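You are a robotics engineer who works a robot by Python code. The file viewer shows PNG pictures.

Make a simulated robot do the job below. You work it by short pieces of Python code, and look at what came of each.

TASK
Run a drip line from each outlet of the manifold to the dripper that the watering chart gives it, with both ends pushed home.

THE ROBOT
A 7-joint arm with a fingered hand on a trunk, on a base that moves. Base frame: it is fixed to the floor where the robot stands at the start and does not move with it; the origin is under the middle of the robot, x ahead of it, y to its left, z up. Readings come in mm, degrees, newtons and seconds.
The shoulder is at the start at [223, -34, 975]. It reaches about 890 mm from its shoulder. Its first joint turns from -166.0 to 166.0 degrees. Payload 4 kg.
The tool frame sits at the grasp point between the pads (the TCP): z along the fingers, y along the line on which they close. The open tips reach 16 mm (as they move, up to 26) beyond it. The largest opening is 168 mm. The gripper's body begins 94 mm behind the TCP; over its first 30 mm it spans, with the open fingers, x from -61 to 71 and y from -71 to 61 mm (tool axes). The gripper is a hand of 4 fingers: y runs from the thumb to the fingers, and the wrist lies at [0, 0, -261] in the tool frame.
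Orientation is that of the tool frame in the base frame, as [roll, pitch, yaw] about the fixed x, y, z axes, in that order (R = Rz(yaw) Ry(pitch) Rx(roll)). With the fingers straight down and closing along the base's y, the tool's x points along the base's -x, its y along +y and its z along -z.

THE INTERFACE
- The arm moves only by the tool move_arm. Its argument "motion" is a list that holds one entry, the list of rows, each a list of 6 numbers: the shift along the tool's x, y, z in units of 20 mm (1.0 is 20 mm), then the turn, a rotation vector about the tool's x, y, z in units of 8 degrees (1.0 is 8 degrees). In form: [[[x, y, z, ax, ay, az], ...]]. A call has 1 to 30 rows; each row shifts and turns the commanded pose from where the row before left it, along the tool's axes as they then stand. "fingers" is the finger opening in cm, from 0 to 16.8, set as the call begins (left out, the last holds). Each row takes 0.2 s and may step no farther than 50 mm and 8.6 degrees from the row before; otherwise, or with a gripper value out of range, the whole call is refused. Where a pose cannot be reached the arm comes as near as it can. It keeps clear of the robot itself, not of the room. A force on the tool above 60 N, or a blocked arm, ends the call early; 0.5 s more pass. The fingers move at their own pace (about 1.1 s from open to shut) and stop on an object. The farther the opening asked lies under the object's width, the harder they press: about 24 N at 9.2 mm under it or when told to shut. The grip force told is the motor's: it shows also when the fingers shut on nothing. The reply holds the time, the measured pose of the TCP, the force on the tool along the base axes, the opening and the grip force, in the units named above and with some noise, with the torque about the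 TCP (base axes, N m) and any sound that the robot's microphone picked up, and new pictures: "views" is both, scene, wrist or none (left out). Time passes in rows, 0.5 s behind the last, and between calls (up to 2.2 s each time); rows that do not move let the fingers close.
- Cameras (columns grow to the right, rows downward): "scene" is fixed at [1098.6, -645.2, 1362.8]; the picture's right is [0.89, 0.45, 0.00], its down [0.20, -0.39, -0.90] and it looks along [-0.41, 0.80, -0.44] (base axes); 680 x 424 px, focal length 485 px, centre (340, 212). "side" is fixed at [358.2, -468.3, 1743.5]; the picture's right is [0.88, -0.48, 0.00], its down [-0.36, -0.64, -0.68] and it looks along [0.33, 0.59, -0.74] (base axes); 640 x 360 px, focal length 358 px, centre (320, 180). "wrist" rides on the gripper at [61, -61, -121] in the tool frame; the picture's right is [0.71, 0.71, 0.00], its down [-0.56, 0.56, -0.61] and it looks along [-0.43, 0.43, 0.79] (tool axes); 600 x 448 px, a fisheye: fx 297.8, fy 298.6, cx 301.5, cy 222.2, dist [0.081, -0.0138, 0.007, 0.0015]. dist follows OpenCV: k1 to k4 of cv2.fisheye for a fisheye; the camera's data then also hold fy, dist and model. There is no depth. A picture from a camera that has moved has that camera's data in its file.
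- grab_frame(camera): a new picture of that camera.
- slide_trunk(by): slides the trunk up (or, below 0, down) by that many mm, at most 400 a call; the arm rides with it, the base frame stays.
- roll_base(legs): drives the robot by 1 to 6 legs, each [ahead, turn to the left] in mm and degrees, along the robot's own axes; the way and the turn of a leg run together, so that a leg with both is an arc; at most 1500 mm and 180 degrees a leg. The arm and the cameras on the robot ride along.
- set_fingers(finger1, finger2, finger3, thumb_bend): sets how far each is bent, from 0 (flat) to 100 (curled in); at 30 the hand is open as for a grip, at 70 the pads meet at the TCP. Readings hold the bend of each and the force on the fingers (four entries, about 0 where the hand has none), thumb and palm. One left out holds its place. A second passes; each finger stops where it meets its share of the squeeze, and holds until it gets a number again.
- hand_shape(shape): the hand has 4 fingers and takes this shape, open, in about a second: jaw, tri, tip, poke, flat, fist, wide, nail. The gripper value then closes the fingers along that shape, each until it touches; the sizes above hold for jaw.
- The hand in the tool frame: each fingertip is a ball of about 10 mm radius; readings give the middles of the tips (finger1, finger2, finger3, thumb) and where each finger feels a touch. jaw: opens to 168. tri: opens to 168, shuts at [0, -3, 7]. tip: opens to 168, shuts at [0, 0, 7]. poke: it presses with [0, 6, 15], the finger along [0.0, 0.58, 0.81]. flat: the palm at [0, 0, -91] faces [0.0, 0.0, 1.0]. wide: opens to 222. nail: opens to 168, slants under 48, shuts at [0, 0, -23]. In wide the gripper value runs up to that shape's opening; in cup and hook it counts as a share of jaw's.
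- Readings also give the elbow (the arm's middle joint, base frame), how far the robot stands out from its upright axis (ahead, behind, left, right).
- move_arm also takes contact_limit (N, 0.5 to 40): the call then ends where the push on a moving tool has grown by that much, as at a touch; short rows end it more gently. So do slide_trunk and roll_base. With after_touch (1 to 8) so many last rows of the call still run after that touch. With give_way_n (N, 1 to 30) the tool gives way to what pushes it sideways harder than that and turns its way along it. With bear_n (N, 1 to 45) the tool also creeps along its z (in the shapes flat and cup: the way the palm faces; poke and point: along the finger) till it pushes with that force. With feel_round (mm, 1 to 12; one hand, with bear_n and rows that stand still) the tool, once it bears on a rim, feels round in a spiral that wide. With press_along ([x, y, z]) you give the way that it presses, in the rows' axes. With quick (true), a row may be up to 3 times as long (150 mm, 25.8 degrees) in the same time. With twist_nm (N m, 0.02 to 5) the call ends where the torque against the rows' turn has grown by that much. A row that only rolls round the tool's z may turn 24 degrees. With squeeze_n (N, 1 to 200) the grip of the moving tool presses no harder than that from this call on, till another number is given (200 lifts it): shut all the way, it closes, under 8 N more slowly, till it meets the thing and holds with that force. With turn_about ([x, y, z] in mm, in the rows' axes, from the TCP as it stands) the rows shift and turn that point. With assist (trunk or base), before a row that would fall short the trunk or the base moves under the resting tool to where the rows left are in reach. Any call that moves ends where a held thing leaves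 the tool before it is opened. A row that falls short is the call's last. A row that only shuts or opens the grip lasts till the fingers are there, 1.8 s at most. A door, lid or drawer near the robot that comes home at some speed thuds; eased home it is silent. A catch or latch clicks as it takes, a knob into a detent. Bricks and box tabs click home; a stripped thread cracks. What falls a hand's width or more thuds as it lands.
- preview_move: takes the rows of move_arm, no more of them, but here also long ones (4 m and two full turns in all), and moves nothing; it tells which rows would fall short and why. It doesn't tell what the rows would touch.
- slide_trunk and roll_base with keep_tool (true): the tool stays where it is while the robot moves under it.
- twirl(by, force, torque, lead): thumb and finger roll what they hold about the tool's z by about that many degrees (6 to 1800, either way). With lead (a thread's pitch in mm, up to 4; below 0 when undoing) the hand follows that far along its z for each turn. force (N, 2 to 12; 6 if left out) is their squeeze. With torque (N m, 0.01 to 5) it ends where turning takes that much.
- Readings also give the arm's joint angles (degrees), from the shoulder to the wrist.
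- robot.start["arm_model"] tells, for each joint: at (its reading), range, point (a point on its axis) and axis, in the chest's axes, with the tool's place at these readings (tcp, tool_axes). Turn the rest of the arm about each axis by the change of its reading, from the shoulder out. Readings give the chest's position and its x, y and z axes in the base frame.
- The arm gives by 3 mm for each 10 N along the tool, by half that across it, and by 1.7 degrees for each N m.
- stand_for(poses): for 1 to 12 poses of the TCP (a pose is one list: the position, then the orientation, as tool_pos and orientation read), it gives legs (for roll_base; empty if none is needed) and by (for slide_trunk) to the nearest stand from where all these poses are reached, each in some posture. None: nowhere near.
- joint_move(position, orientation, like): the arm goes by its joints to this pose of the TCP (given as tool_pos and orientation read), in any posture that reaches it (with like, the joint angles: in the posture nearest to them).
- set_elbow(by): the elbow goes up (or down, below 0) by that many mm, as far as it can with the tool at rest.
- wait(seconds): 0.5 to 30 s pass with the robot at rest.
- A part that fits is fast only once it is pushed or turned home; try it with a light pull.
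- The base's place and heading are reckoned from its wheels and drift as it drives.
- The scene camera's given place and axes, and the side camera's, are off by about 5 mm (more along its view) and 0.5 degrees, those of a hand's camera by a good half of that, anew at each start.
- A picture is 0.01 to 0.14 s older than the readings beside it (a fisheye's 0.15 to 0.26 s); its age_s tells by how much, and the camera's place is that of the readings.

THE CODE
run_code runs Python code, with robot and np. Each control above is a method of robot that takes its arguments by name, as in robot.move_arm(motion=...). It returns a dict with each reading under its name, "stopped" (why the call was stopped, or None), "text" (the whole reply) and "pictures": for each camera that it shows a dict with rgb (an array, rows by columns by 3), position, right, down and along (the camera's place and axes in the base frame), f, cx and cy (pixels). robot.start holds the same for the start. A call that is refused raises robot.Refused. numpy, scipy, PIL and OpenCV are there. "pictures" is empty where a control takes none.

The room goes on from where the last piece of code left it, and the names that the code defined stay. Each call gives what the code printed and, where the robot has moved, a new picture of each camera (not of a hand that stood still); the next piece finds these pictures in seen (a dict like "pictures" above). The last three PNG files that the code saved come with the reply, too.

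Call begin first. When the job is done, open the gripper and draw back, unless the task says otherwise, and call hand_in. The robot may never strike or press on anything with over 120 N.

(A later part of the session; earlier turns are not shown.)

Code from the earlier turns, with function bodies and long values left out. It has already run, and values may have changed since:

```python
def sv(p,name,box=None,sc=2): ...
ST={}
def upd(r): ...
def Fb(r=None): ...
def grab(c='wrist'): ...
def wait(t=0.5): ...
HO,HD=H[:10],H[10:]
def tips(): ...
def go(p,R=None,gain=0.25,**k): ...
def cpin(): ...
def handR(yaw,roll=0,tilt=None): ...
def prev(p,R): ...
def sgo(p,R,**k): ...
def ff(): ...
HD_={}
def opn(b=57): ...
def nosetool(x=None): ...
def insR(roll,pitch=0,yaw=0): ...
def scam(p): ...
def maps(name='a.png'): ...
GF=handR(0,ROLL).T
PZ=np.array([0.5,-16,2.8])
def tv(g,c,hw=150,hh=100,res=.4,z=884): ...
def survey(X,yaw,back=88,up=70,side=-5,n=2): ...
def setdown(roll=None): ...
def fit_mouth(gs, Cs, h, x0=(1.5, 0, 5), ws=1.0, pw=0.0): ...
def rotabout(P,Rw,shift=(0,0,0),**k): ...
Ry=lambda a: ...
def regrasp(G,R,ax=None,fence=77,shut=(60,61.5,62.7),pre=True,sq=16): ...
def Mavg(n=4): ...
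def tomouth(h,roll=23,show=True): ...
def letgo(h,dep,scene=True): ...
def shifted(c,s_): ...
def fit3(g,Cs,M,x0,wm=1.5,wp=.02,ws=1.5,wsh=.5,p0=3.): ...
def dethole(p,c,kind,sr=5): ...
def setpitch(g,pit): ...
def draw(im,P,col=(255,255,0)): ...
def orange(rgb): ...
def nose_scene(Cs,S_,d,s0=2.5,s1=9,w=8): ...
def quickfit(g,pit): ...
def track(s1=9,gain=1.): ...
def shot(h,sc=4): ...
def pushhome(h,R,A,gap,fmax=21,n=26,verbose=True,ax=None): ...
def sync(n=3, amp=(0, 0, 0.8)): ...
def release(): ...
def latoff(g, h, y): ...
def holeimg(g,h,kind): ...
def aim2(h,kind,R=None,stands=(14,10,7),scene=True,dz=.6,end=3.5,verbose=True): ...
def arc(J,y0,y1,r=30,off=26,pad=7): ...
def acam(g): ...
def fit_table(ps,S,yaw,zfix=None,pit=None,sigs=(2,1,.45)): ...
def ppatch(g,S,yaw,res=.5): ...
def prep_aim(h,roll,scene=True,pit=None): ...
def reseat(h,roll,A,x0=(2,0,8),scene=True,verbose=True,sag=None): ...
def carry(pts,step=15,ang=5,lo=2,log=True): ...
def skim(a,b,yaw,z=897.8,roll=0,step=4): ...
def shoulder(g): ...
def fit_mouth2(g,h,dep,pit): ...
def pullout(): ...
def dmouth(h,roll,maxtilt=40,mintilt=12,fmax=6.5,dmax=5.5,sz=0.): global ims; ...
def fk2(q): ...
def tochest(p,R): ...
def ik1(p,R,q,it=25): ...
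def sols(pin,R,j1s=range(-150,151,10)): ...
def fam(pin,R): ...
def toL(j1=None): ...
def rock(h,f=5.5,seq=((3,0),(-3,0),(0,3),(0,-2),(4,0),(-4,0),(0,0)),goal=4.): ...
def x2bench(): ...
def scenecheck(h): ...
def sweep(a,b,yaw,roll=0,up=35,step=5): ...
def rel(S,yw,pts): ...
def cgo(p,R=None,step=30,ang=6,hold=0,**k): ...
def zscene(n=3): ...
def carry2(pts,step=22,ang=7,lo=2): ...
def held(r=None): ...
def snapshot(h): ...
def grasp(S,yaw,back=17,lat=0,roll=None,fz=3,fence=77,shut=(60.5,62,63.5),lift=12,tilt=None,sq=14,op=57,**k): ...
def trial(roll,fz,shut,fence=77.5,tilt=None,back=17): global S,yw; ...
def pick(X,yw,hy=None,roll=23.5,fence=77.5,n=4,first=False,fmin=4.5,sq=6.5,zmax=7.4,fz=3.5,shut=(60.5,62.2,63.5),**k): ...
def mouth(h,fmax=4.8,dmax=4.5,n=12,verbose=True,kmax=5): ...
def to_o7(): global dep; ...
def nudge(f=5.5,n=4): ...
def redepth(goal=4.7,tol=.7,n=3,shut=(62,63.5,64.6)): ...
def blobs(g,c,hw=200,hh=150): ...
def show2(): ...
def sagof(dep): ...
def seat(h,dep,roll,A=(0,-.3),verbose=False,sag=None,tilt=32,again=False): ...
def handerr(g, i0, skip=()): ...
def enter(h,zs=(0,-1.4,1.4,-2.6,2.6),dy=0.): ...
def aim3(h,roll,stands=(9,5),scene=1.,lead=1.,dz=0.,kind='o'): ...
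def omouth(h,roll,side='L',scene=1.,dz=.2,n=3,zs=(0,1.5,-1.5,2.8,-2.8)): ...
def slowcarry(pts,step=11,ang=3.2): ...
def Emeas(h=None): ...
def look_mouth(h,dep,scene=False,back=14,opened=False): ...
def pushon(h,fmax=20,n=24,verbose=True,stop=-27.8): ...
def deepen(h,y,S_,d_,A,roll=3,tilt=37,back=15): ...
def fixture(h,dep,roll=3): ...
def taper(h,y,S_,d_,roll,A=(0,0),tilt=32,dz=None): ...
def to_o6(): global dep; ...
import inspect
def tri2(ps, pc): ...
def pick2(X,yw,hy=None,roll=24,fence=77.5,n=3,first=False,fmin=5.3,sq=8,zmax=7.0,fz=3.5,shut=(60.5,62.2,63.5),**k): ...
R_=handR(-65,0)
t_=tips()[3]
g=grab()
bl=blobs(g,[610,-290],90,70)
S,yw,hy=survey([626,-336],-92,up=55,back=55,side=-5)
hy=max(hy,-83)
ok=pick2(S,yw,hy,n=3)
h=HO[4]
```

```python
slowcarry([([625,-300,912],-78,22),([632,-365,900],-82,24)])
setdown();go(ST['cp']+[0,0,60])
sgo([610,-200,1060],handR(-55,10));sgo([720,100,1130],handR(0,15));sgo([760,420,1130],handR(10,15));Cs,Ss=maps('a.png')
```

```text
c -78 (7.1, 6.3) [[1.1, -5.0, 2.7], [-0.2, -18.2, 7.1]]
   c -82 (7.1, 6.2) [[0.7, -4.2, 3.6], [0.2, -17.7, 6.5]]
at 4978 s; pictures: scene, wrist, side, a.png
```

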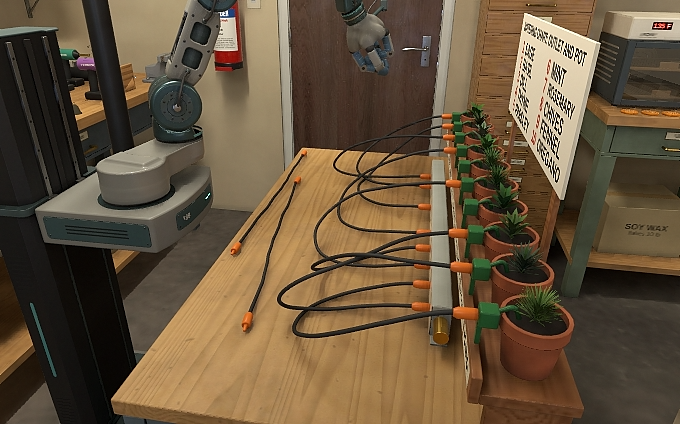

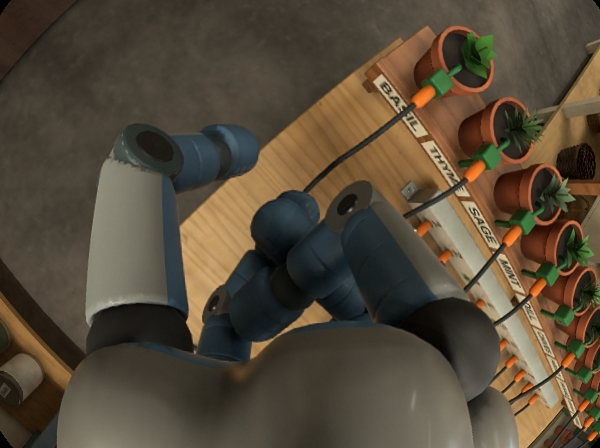

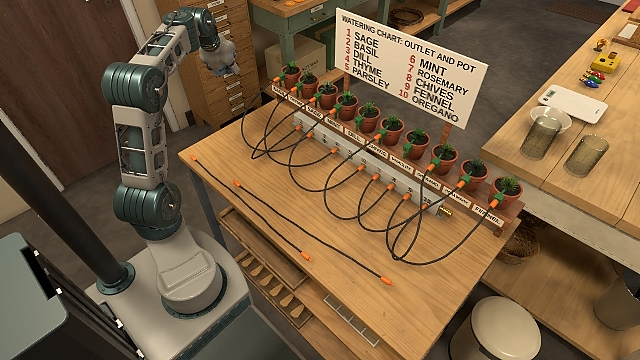

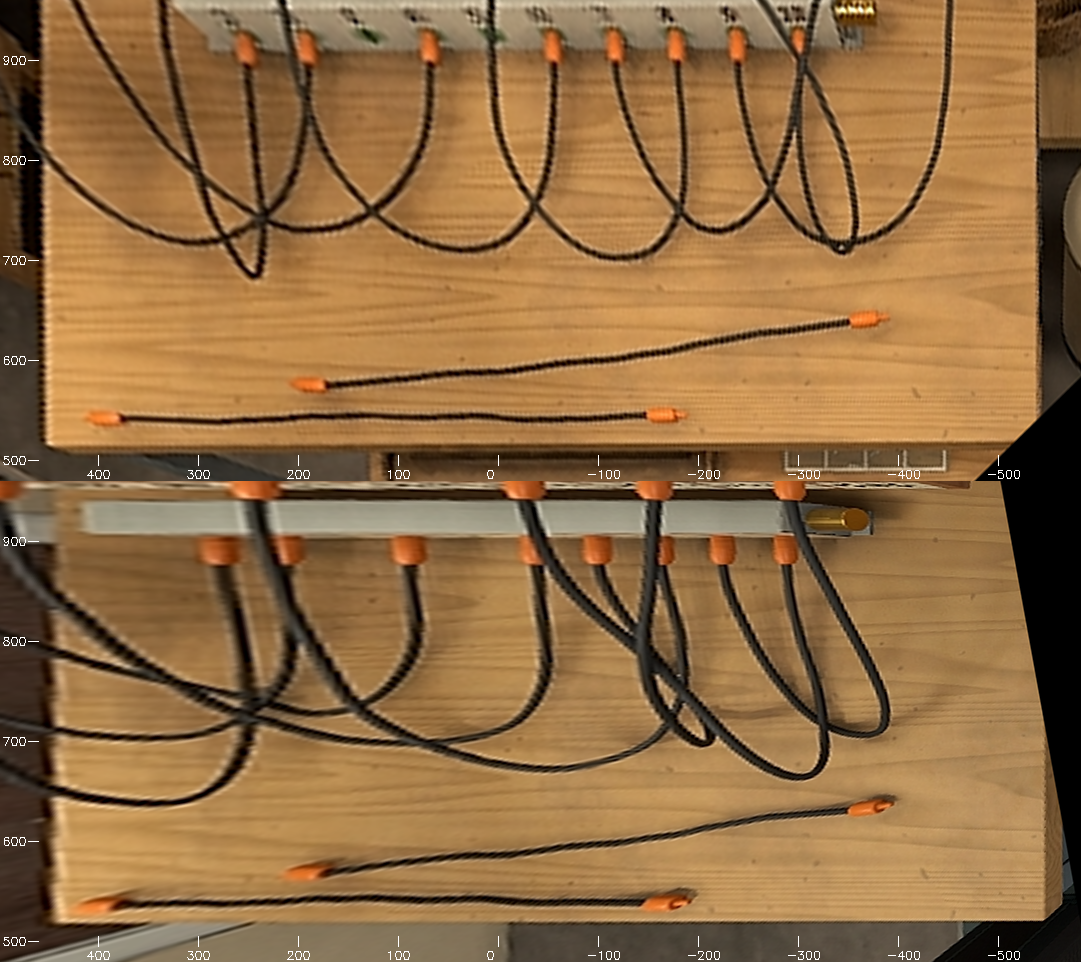

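```python
sgo([740,200,1130],handR(30,15));sgo([630,120,1010],handR(65,0));print(ST['r']['joint angles'])
sweep([558,135],[[618,132]],65,roll=-12,up=45)
sgo([610,-20,960],handR(40,-5));print(ST['r']['joint angles'])
Cs=scam(grab('scene'));sv(tv(Cs,[620,-60],400,110,.7),'a.png',None,1)
```

```text
[-60.4, 97.4, -4.2, 129.0, -50.5, 49.8, 30.0]
thumb z 891.8 891.9
[-65.9, 127.6, 0.9, 133.2, -40.6, 39.2, 16.4]
at 4992 s; pictures: scene, wrist, side, a.png
```

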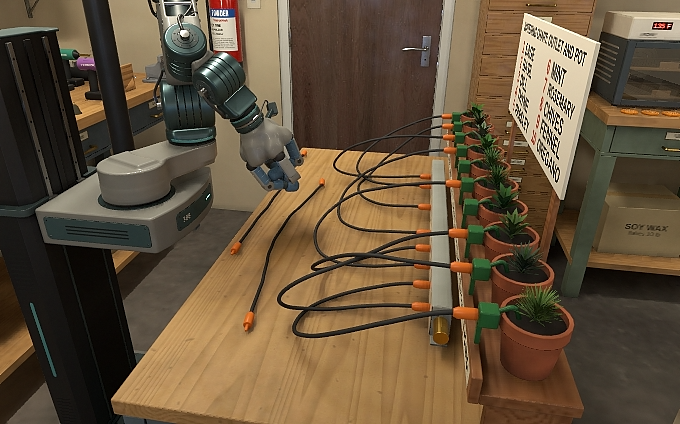

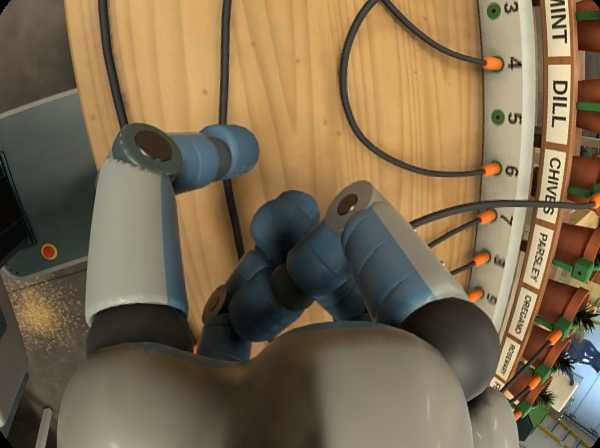

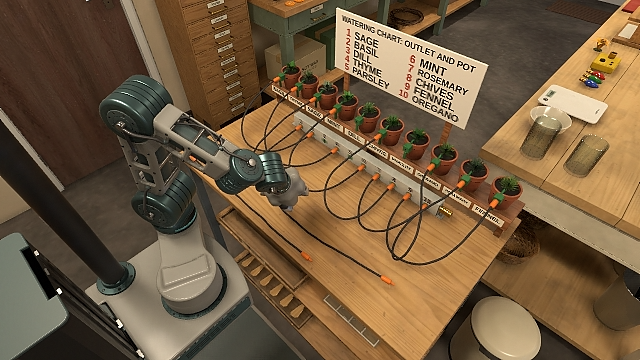

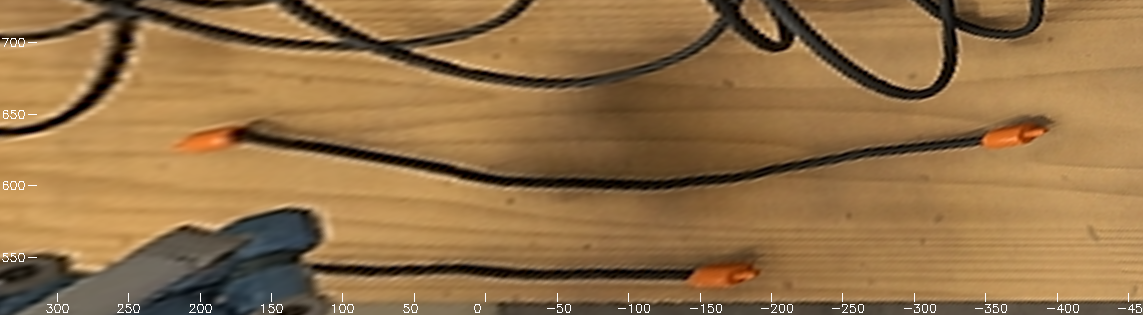

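```python
R_=handR(20,-8);t_=tips()[3]
for q_ in ([578,-75,892],[622,-75,892]): print(q_,fam(np.array(q_)-R_@t_+R_@PZ,R_)[1],prev(np.array(q_)-R_@t_+R_@PZ,R_)[:60])
R_=handR(-50,0)
for q_ in ([578,-75,892],[622,-75,892]): print(q_,fam(np.array(q_)-R_@t_+R_@PZ,R_)[1],prev(np.array(q_)-R_@t_+R_@PZ,R_)[:60])
R_=handR(70,-8)
for q_ in ([578,-75,892],[622,-75,892]): print(q_,fam(np.array(q_)-R_@t_+R_@PZ,R_)[1],prev(np.array(q_)-R_@t_+R_@PZ,R_)[:60])
```

```text
[578, -75, 892] (np.float64(-1.180165992859827), array([-60. , 136.2,   7. , 142.9, -33.1,  21.4,   7.4])) every row is in reach
[622, -75, 892] (np.float64(8.994536714232453), array([-60. , 126. ,  10.2, 137.9, -30.9,  18.3,  16.3])) every row is in reach
[578, -75, 892] (np.float64(6.707969448194945), array([-110. ,  128.3,   10.1,  136.9,   15.8,    6.8,  117.2])) every row is in reach
[622, -75, 892] (np.float64(14.382483949518814), array([-100. ,  118.9,   13. ,  132.6,   15.6,    8. ,  116.3])) every row is in reach
[578, -75, 892] (np.float64(17.19033909677333), array([-40. , 111.6,  16.3, 129.8, -37.3,  47.4, -27.8])) every row is in reach
[622, -75, 892] (np.float64(23.337590553632225), array([-40. , 104.3,  20.3, 123.7, -39.4,  45.3, -19.1])) every row is in reach
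at 4992 s; pictures: scene, wrist, side
```

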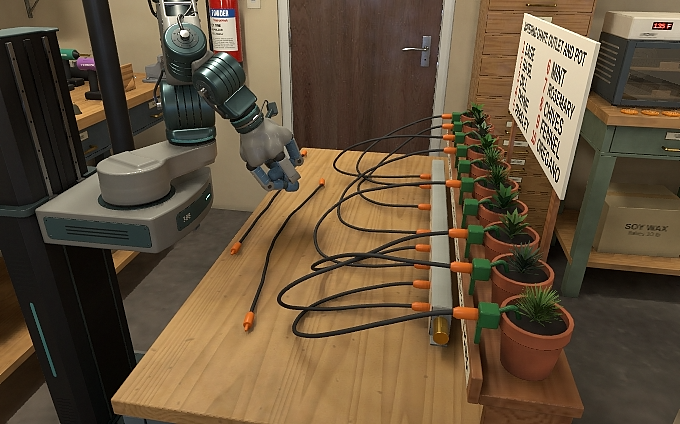

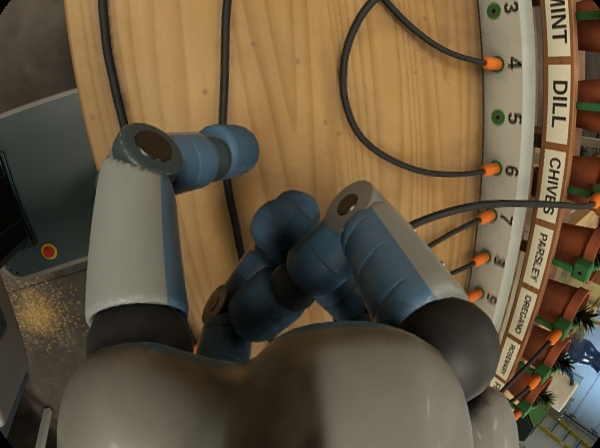

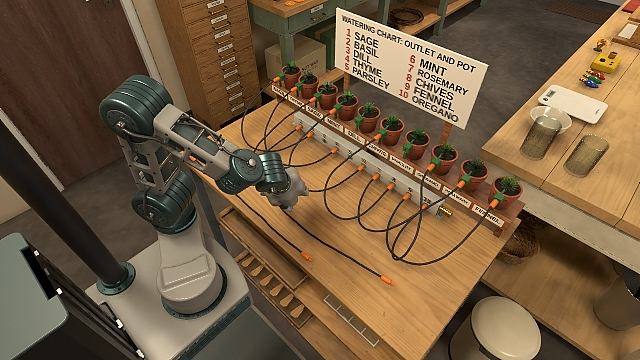

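```python
sgo([620,-80,965],handR(-10,-5));sgo([590,-90,960],handR(-50,-8))
sweep([579,-75],[[632,-75]],-50,roll=-8,up=50)
Cs=scam(grab('scene'));sv(tv(Cs,[620,-60],400,110,.7),'b.png',None,1)
sgo([615,-280,970],handR(-75,15))
S,yw,hy=survey([636,-382],-84,up=55,back=55,side=-5);sv(ST['P'],'a.png',None,1.5)
```

```text
thumb z 891.9 894
survey [ 620.8 -385.5  886.3] -78.2 0.08 cable {33: np.float64(2.8), 43: np.float64(5.5), 53: np.float64(9.0), 63: np.float64(12.0), 73: np.float64(15.2)} hand yaw -78.2
at 5008 s; pictures: scene, wrist, side, b.png, a.png
```

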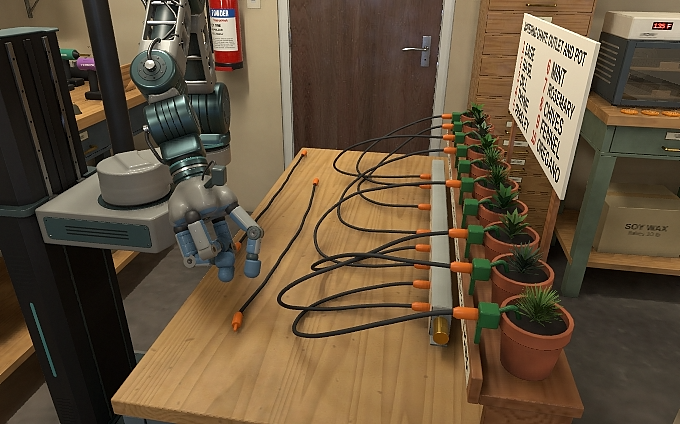

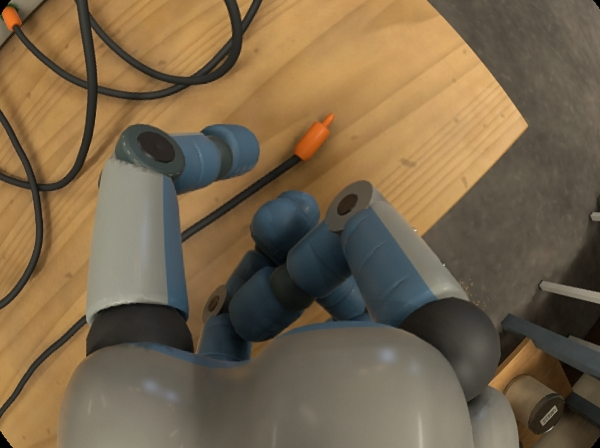

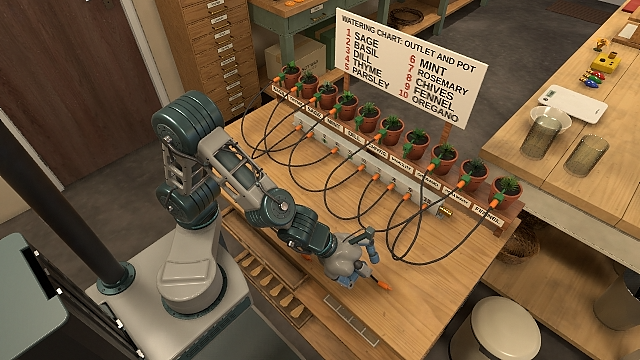

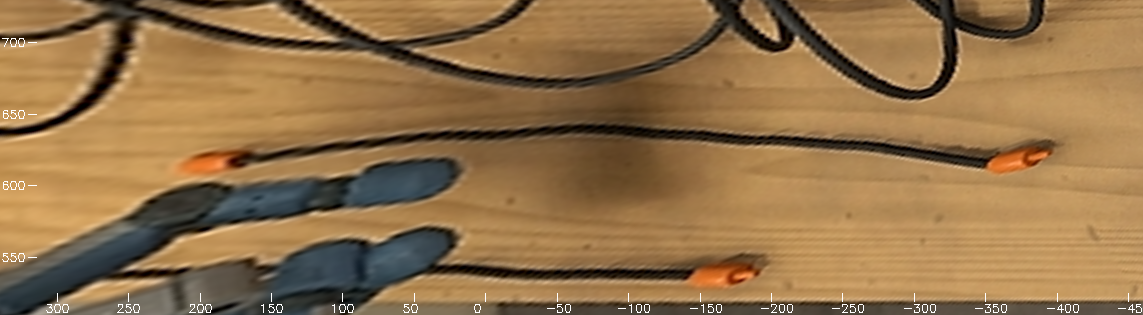

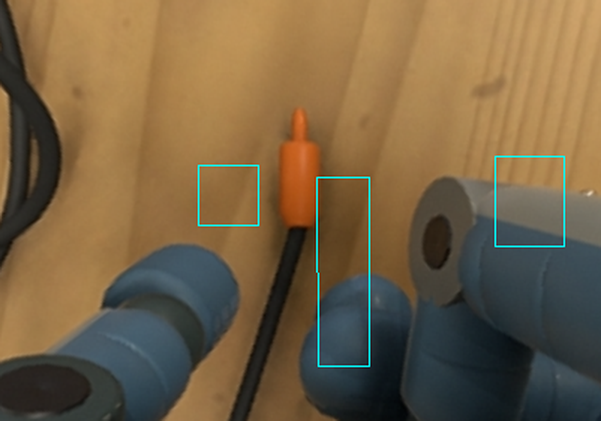

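```python
ok=pick2(S,yw,yw,n=3);print(ok,ff(),cpin(),ST['r']['joint angles'])
if ok:
    slowcarry([([618,-345,912],-82,23),([625,-230,925],-82,22),([632,-140,932],-76,21)])
    Cs=scam(grab('scene'));sv(tv(Cs,[640,100],400,140,.7),'a.png',None,1)
```

```text
down 2.9 (3.6, 0.1) [891.2 896.2] shut 2.9 (5.5, 7.1) [891.4 891. ] up (6.2, 5.4) [77.0, 63.0]
   hold [  0.8  -5.9  -0.1  -0.5 -19.1   6.7] (6.3, 5.3)
   re 63.8 [ -0.2  -6.2   1.4   0.  -18.7   6.8] (8.6, 7.6) [77.0, 63.0]
True (8.6, 7.6) [ 616.5 -369.3  894.5] [-38.1, 119.3, 24.3, 123.1, -21.5, 1.0, 101.1]
   c -82 (8.6, 7.6) [[-0.1, -6.2, 1.9], [0.2, -19.4, 7.3]]
STOPPED stopped in row 8: the held thing left the tool; the commanded pose is now the measured one
Traceback (most recent call last):
  File "code318", line 3, in <module>
    slowcarry([([618,-345,912],-82,23),([625,-230,925],-82,22),([632,-140,932],-76,21)])
    ~~~~~~~~~^^^^^^^^^^^^^^^^^^^^^^^^^^^^^^^^^^^^^^^^^^^^^^^^^^^^^^^^^^^^^^^^^^^^^^^^^^^
  File "code227", line 7, in slowcarry
    carry2([q],step=step,ang=ang);print('   c',q[1],ff(),ST['r']['touch'][2:])
    ~~~~~~^^^^^^^^^^^^^^^^^^^^^^^
  File "code190", line 9, in carry2
    if r['stopped'] or min(ff())<lo: setcmd(ST['p'],ST['R']);raise Exception('stop in carry '+str(ff()))
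                                                             ^^^^^^^^^^^^^^^^^^^^^^^^^^^^^^^^^^^^^^^^^^^
Exception: stop in carry (0.0, 0.1)
at 5026 s; pictures: scene, wrist, side
```

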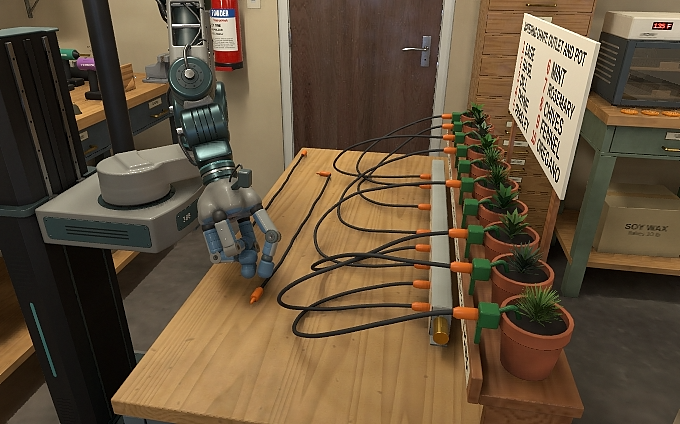

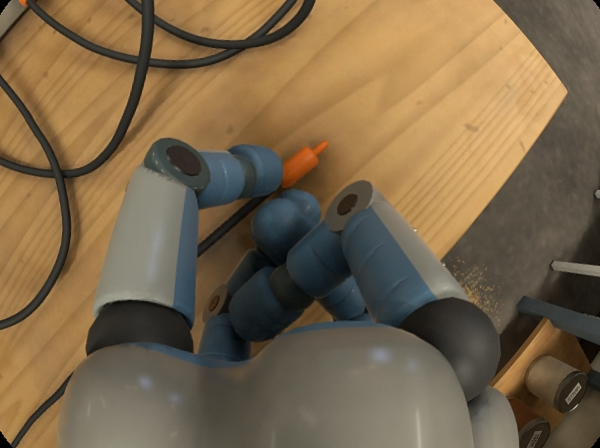

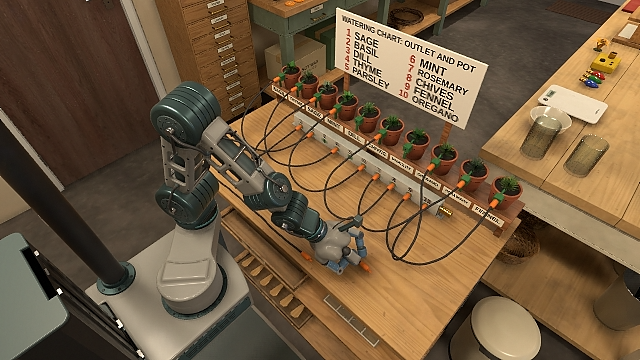

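```python
src=inspect.getsource(pick2).replace("min(ff())<5.8","min(ff())<4.3").replace("fmin=5.3","fmin=5.0");exec(src)
opn(57);go(ST['cp']+[0,0,30]);sgo([610,-250,975],handR(-80,18));wait(.5);g=grab();bl=blobs(g,[620,-310],80,60);print(bl)
S,yw,hy=survey(bl[0][0],max(bl[0][1],-100),up=55,back=55,side=-5);sv(ST['P'],'a.png',None,1.5)
Cs=scam(grab('scene'));sv(tv(Cs,[640,0],400,140,.7),'b.png',None,1)
```

```text
[(array([ 623.5, -320.8]), np.float64(-94.57636994898048), np.int32(1383))]
survey [ 624.9 -318.2  886.3] -94.6 0.08 cable {33: np.float64(0.0), 43: np.float64(0.0), 53: np.float64(-1.5), 73: np.float64(-1.8)} hand yaw -94.3
at 5032 s; pictures: scene, wrist, side, a.png, b.png
```

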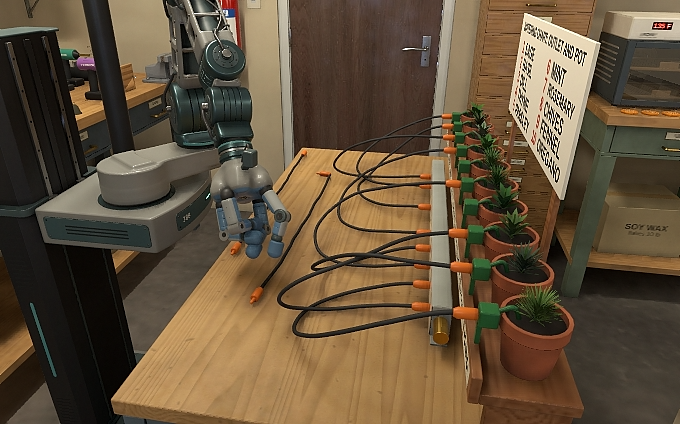

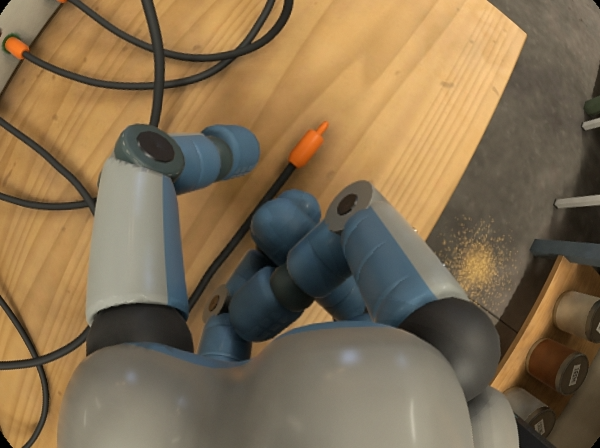

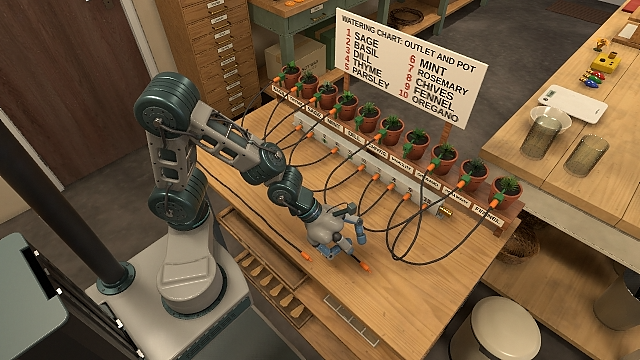

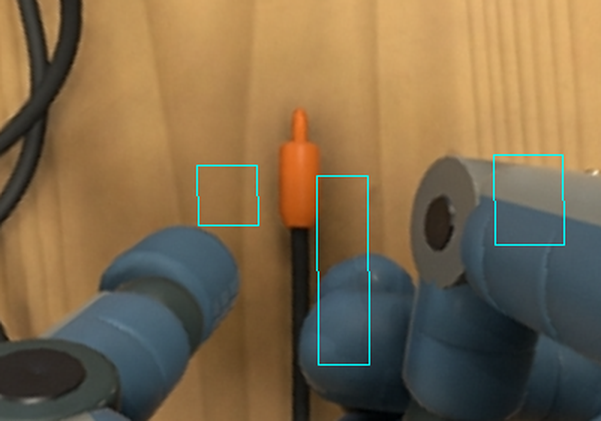

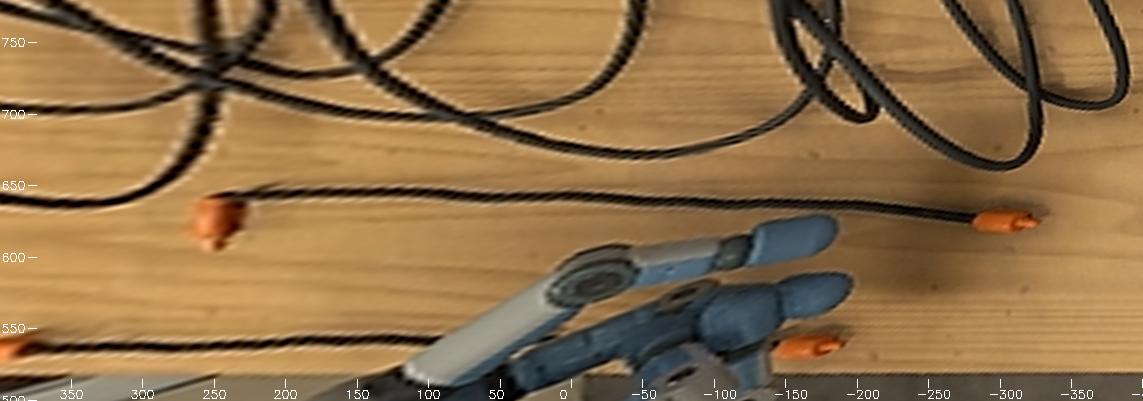

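```python
ok=pick2(S,yw,yw+2,n=4,zmax=6.7);print(ok,ff(),cpin(),ST['r']['joint angles'])
if ok:
    slowcarry([([626,-285,908],-88,23),([628,-215,920],-82,22),([634,-140,930],-72,21)])
    Cs=scam(grab('scene'));sv(tv(Cs,[640,100],400,140,.7),'a.png',None,1)
```

```text
down 5.2 (5.9, 0.0) [890.8 896.3] shut 5.1 (4.9, 7.5) [890.  889.9] up (6.6, 5.9) [77.0, 63.0]
   hold [  1.8  -6.3   1.9   0.3 -18.6   8.5] (6.6, 5.8)
down 2.7 (3.2, 0.1) [890.2 896.6] shut 3.0 (3.1, 4.2) [889.5 890.3] up (2.9, 2.4) [76.0, 62.0]
   hold [  1.4  -5.9   4.3   0.  -18.7   6.9] (6.8, 6.5)
down 2.5 (3.4, 0.0) [891.9 896.4] shut 3.6 (5.2, 6.3) [890.5 890.5] up (5.7, 5.2) [77.0, 63.0]
   hold [  2.4  -5.9   2.2   0.1 -18.7   6.9] (5.8, 5.1)
True (5.8, 5.1) [ 624.3 -303.4  896.8] [-44.3, 108.0, 14.9, 137.6, -4.5, -9.9, 125.2]
   c -88 (5.5, 5.1) [[2.0, -5.8, 1.7], [0.1, -18.6, 7.1]]
   c -82 (5.4, 5.1) [[1.5, -5.8, 2.3], [0.0, -19.8, 7.3]]
   c -72 (5.5, 5.1) [[1.2, -6.1, 2.2], [-0.2, -19.2, 7.1]]
at 5082 s; pictures: scene, wrist, side, a.png
```

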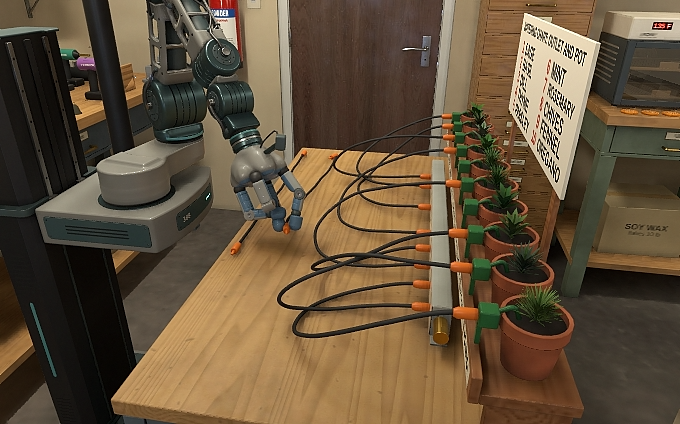

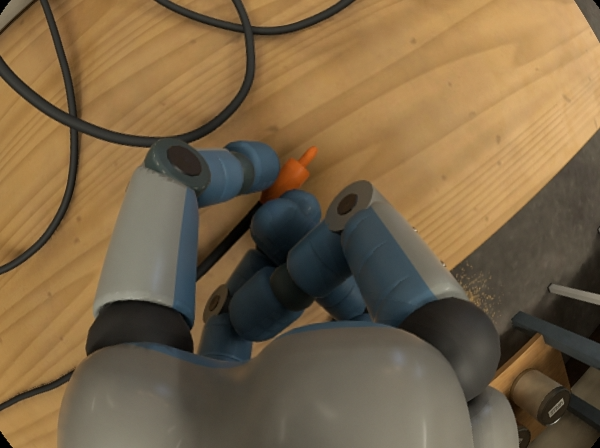

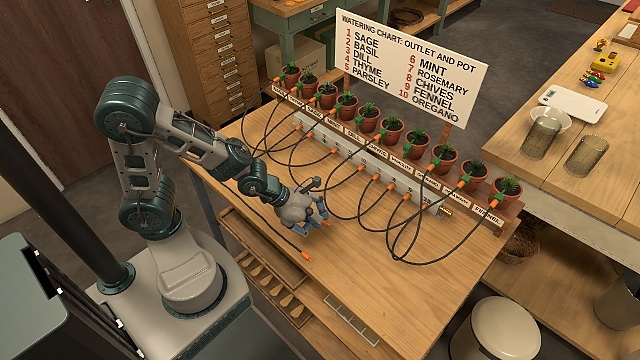

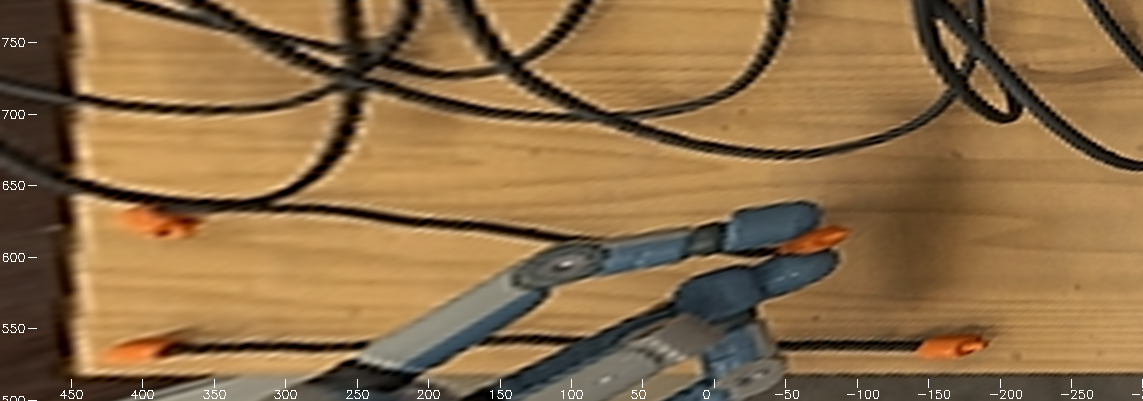

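```python
slowcarry([([648,-72,932],-42,19),([688,-8,932],-16,15),([740,24,926],0,12),([800,20,916],1,10)])
Cs=scam(grab('scene'));sv(tv(Cs,[660,150],400,160,.7),'b.png',None,1)
slowcarry([([838,0,908],1,10),([856,h[1],905],1,10)]);print(Fb(),Mavg(2))
```

```text
c -42 (5.5, 4.9) [[1.2, -6.1, 2.1], [-0.4, -19.5, 6.7]]
   c -16 (5.7, 5.0) [[1.1, -5.8, 2.2], [-0.8, -19.6, 7.1]]
   c 0 (5.5, 5.0) [[2.2, -6.4, 2.7], [0.5, -18.9, 6.5]]
   c 1 (5.6, 5.1) [[1.6, -5.9, 2.9], [0.5, -19.7, 7.0]]
   c 1 (5.0, 4.9) [[0.9, -5.9, 3.2], [0.0, -18.7, 6.6]]
   c 1 (5.4, 5.1) [[1.4, -5.8, 2.7], [-0.5, -18.0, 6.8]]
[-0.6  0.2 -0.1] [  2.2  -6.    4.   -0.2 -18.1   7. ]
at 5095 s; pictures: scene, wrist, side, b.png
```

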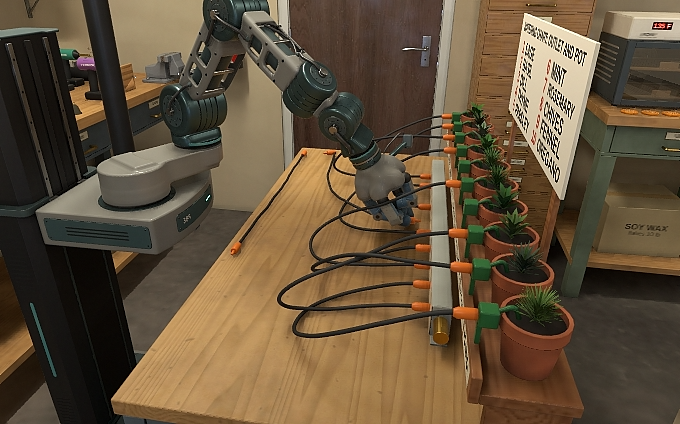

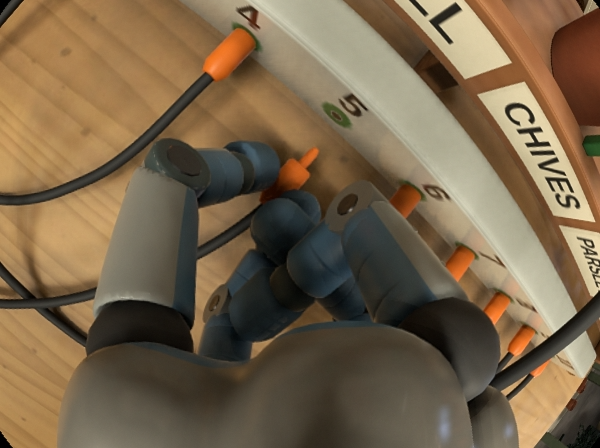

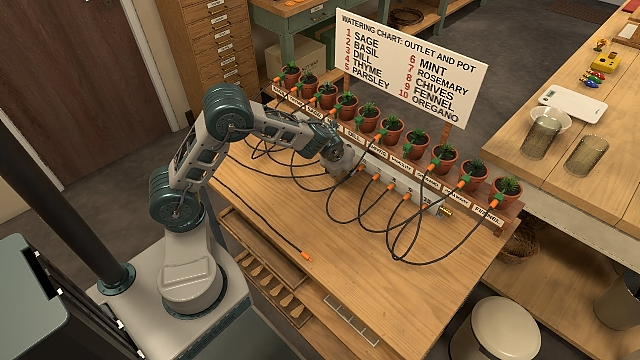

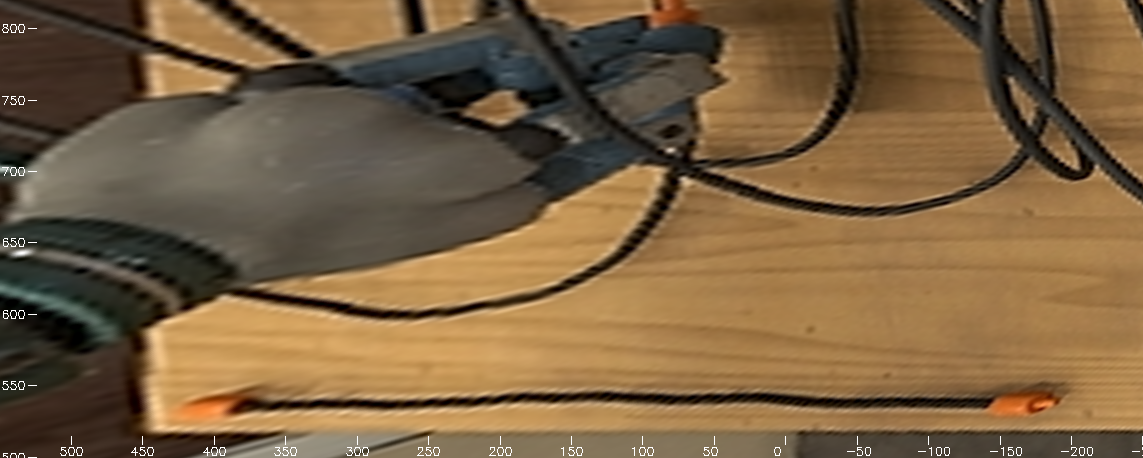

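```python
dep=omouth(h,10,side='R',n=2);print(dep,ff())
if dep is not None and dep>3.8:
    okf=fixture(h,dep-.3,roll=5);print(okf)
```

```text
aim 9 m 0.94 hole-nose [10.  -1.1] read [-1.   0.7 -0.5] vis None E [-1.   1.1  0. ] scene -1.4 x [ 3.8 12.8  0.2 -2.6 -3.7 15.5] (5.8, 5.4)
   aim 5 m 0.89 hole-nose [ 5.5 -0.4] read [-1.5  1.5 -0.5] vis None E [-1.5  1.1 -0. ] scene 0.6 x [ 3.8 13.   0.2 -2.3 -2.6 15.8] (6.1, 5.4)
   probe z 0.2 dep 1.8 slip -0.1 [-1.   0.6 -0.1] [-2.7 -0.4  0.1] (6.7, 5.6)
  mouth 2.4/2.6/-0.3/+0.1(+0.8) 2.2/4.4/+0.5/-0.2(+0.0) 2.3/5.2/-0.3/+0.4(-0.6) 3.1/3.6/+0.2/-1.1(+1.5) 3.5/3.8/+0.4/+0.6(-1.2) 4.7/3.1/-0.5/-0.7(+2.0) 5.0/3.3/-0.3/+0.6(+0.0) | lat [0.  0.2] slip 1.1 F [-3.3 -0.3  0.6] (8.9, 8.3)
4.951361207070043 (8.9, 8.3)
  in mouth [ 4.1 -3.1  5.5 -1.  -0.7] E [-1.7  2.  -0.6]
   touch [ -0.3  -7.2  -5.    2.  -19.9   5. ] (6.2, 7.1) [-1.3  2.1  0.4]
  deep True (6.2, 7.1) [-1.4  2.3  0.3] [  0.2  -6.6  -5.1   1.7 -20.    4.8]
False
at 5123 s; pictures: scene, wrist, side, a.png
```

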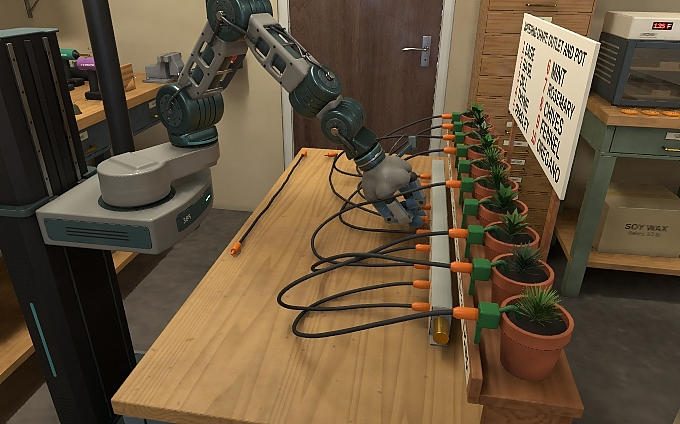

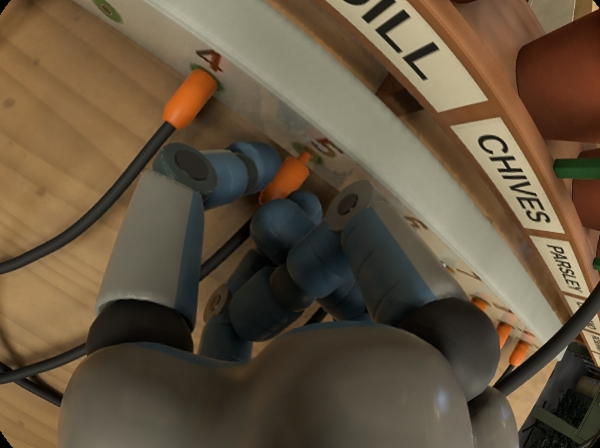

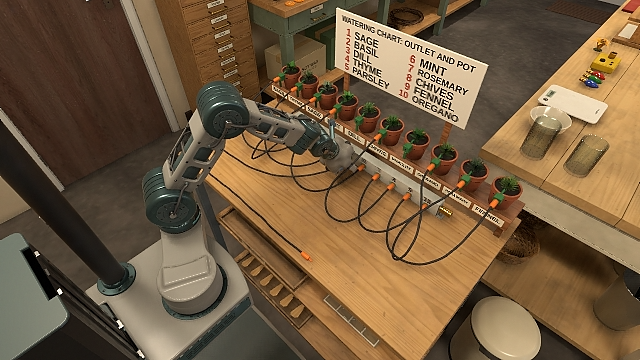

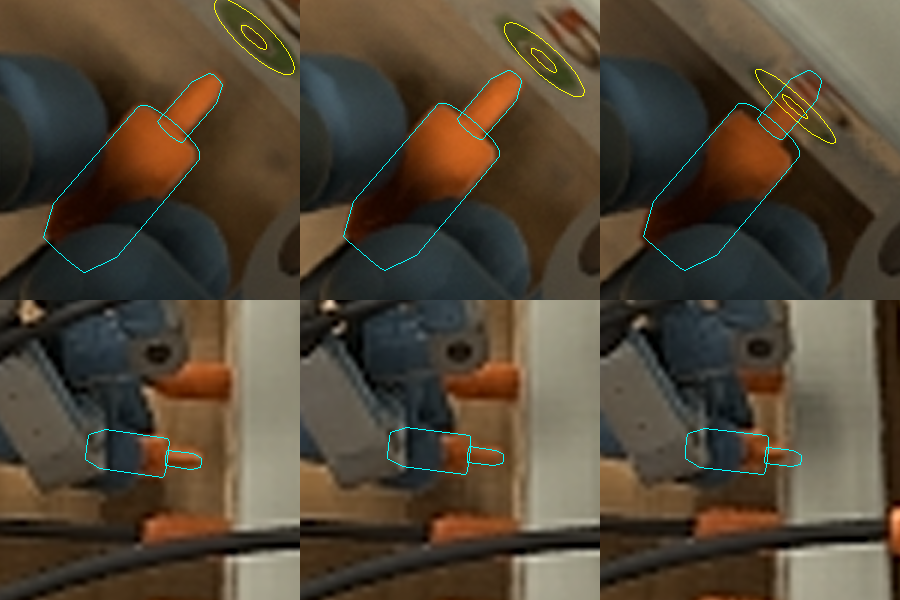

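```python
print(ST['r']['bend'])
upd(robot.set_fingers(thumb_bend=65.3));wait(1);print(ff(),Fb(),Mavg(3),ST['r']['bend'])
```

```text
[100.0, 86.0, 77.0, 65.0]
(10.1, 11.5) [-0.8  3.1  0.3] [  0.   -6.9  -7.2   2.4 -19.1   4. ] [100.0, 87.0, 77.0, 65.0]
at 5127 s; pictures: scene, wrist, side
```

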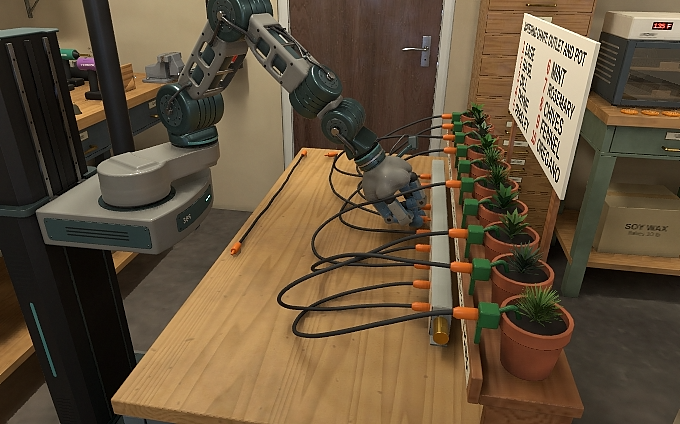

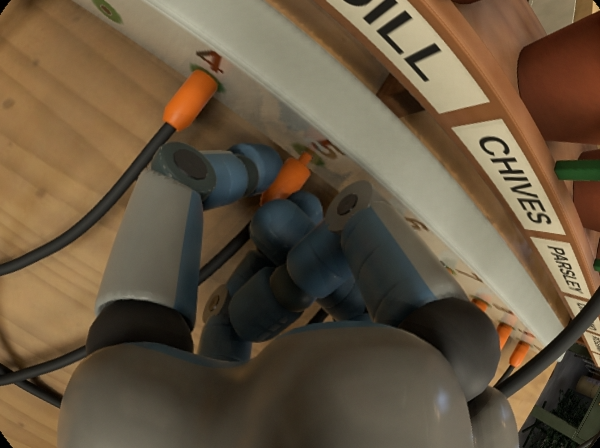

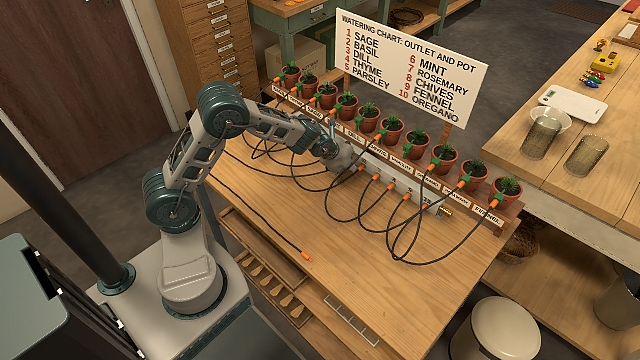

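```python
pullout();hd=HD[6];print(hd)
carry2([([835,18,915],0,5,36),([835,24,985],0,5,33),([850,10,1055],0,4,32)],step=15,ang=5);print(ff(),Mavg(2),Fb())
carry2([([865,-90,1062],0,3,32),([872,hd[1]+8,1058],0,3,32)],step=15,ang=5);print(ff(),Mavg(2),Fb())
carry2([([880,hd[1]+3,1028],0,3,32),([890,hd[1],1019],0,3,32)],step=12,ang=5);print(ff(),Mavg(2),Fb())
```

```text
out [ 0.5 10.9  6.6 -0.6 -2.  17.8] (11.7, 10.2)
[ 947.5 -184.7 1017.7]
(11.5, 10.1) [  1.4  -5.8  -6.2   1.1 -18.9   1.9] [-0.1 -0.2 -0.3]
(7.2, 7.1) [ -0.4  -4.7  -8.3   1.2 -17.   -2.9] [ 0.1 -0.  -0.2]
(7.2, 7.1) [  0.1  -4.4  -7.5   1.  -17.3  -3.1] [-0.   0.2 -0.7]
at 5140 s; pictures: scene, wrist, side
```

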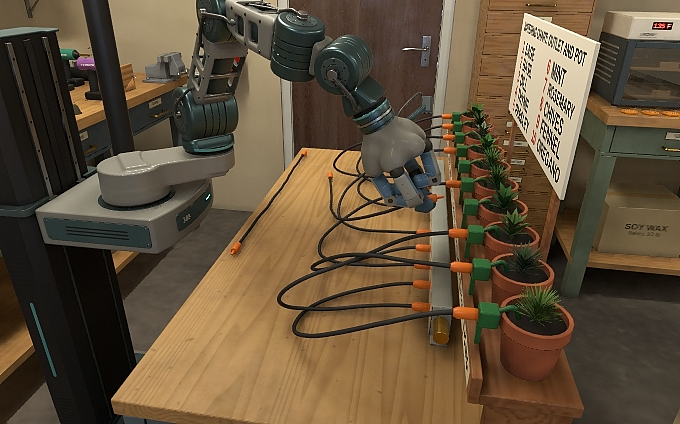

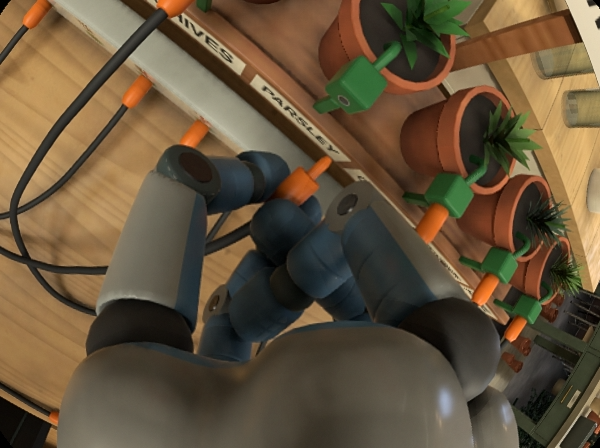

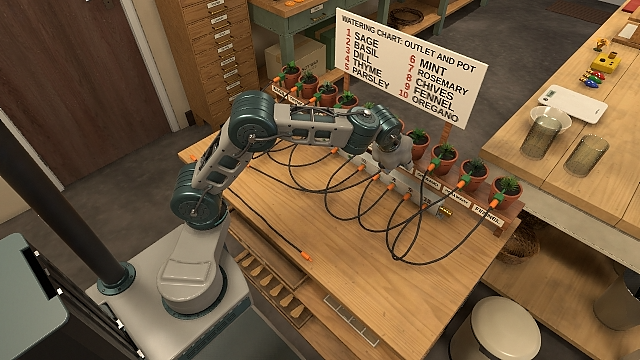

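```python
h=hd;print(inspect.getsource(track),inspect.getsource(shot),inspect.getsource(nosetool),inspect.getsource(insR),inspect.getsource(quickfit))
M=Mavg(3);M=(M[:3]+M[3:])/2;print(M,GF.T@M,HD_['x'])
HD_['M']=M;HD_['x'][[0,2]]=(GF.T@M)[[0,2]]
for i in range(3): tip,d=track();print(tip-h,np.degrees(d[1:]),HD_['x'])
sv(shot(h),'a.png',None,1.5)
```

```text
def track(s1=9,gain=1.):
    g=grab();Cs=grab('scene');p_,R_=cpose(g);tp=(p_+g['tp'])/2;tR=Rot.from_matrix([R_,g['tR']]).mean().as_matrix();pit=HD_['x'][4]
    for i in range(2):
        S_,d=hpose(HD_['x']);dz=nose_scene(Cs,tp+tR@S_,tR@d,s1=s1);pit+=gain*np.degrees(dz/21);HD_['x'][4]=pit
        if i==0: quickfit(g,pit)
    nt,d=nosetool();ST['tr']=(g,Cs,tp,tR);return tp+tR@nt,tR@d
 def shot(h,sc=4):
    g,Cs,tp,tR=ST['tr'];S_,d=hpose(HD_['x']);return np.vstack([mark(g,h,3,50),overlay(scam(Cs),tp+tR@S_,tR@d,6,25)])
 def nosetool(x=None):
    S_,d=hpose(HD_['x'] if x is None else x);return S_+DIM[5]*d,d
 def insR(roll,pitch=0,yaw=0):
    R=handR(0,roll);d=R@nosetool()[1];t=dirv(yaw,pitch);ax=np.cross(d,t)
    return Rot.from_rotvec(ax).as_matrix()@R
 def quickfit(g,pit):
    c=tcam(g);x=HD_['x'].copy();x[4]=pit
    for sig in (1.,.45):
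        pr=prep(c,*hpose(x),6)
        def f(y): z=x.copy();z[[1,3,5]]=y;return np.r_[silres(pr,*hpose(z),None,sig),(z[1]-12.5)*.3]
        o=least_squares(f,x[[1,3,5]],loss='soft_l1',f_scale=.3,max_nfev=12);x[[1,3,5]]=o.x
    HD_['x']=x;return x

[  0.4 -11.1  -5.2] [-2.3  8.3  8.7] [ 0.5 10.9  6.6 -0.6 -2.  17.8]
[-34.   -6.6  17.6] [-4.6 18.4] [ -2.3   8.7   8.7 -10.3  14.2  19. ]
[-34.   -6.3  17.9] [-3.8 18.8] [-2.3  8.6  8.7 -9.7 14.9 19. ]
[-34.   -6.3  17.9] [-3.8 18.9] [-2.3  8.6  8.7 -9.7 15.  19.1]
at 5142 s; pictures: scene, wrist, side, a.png
```

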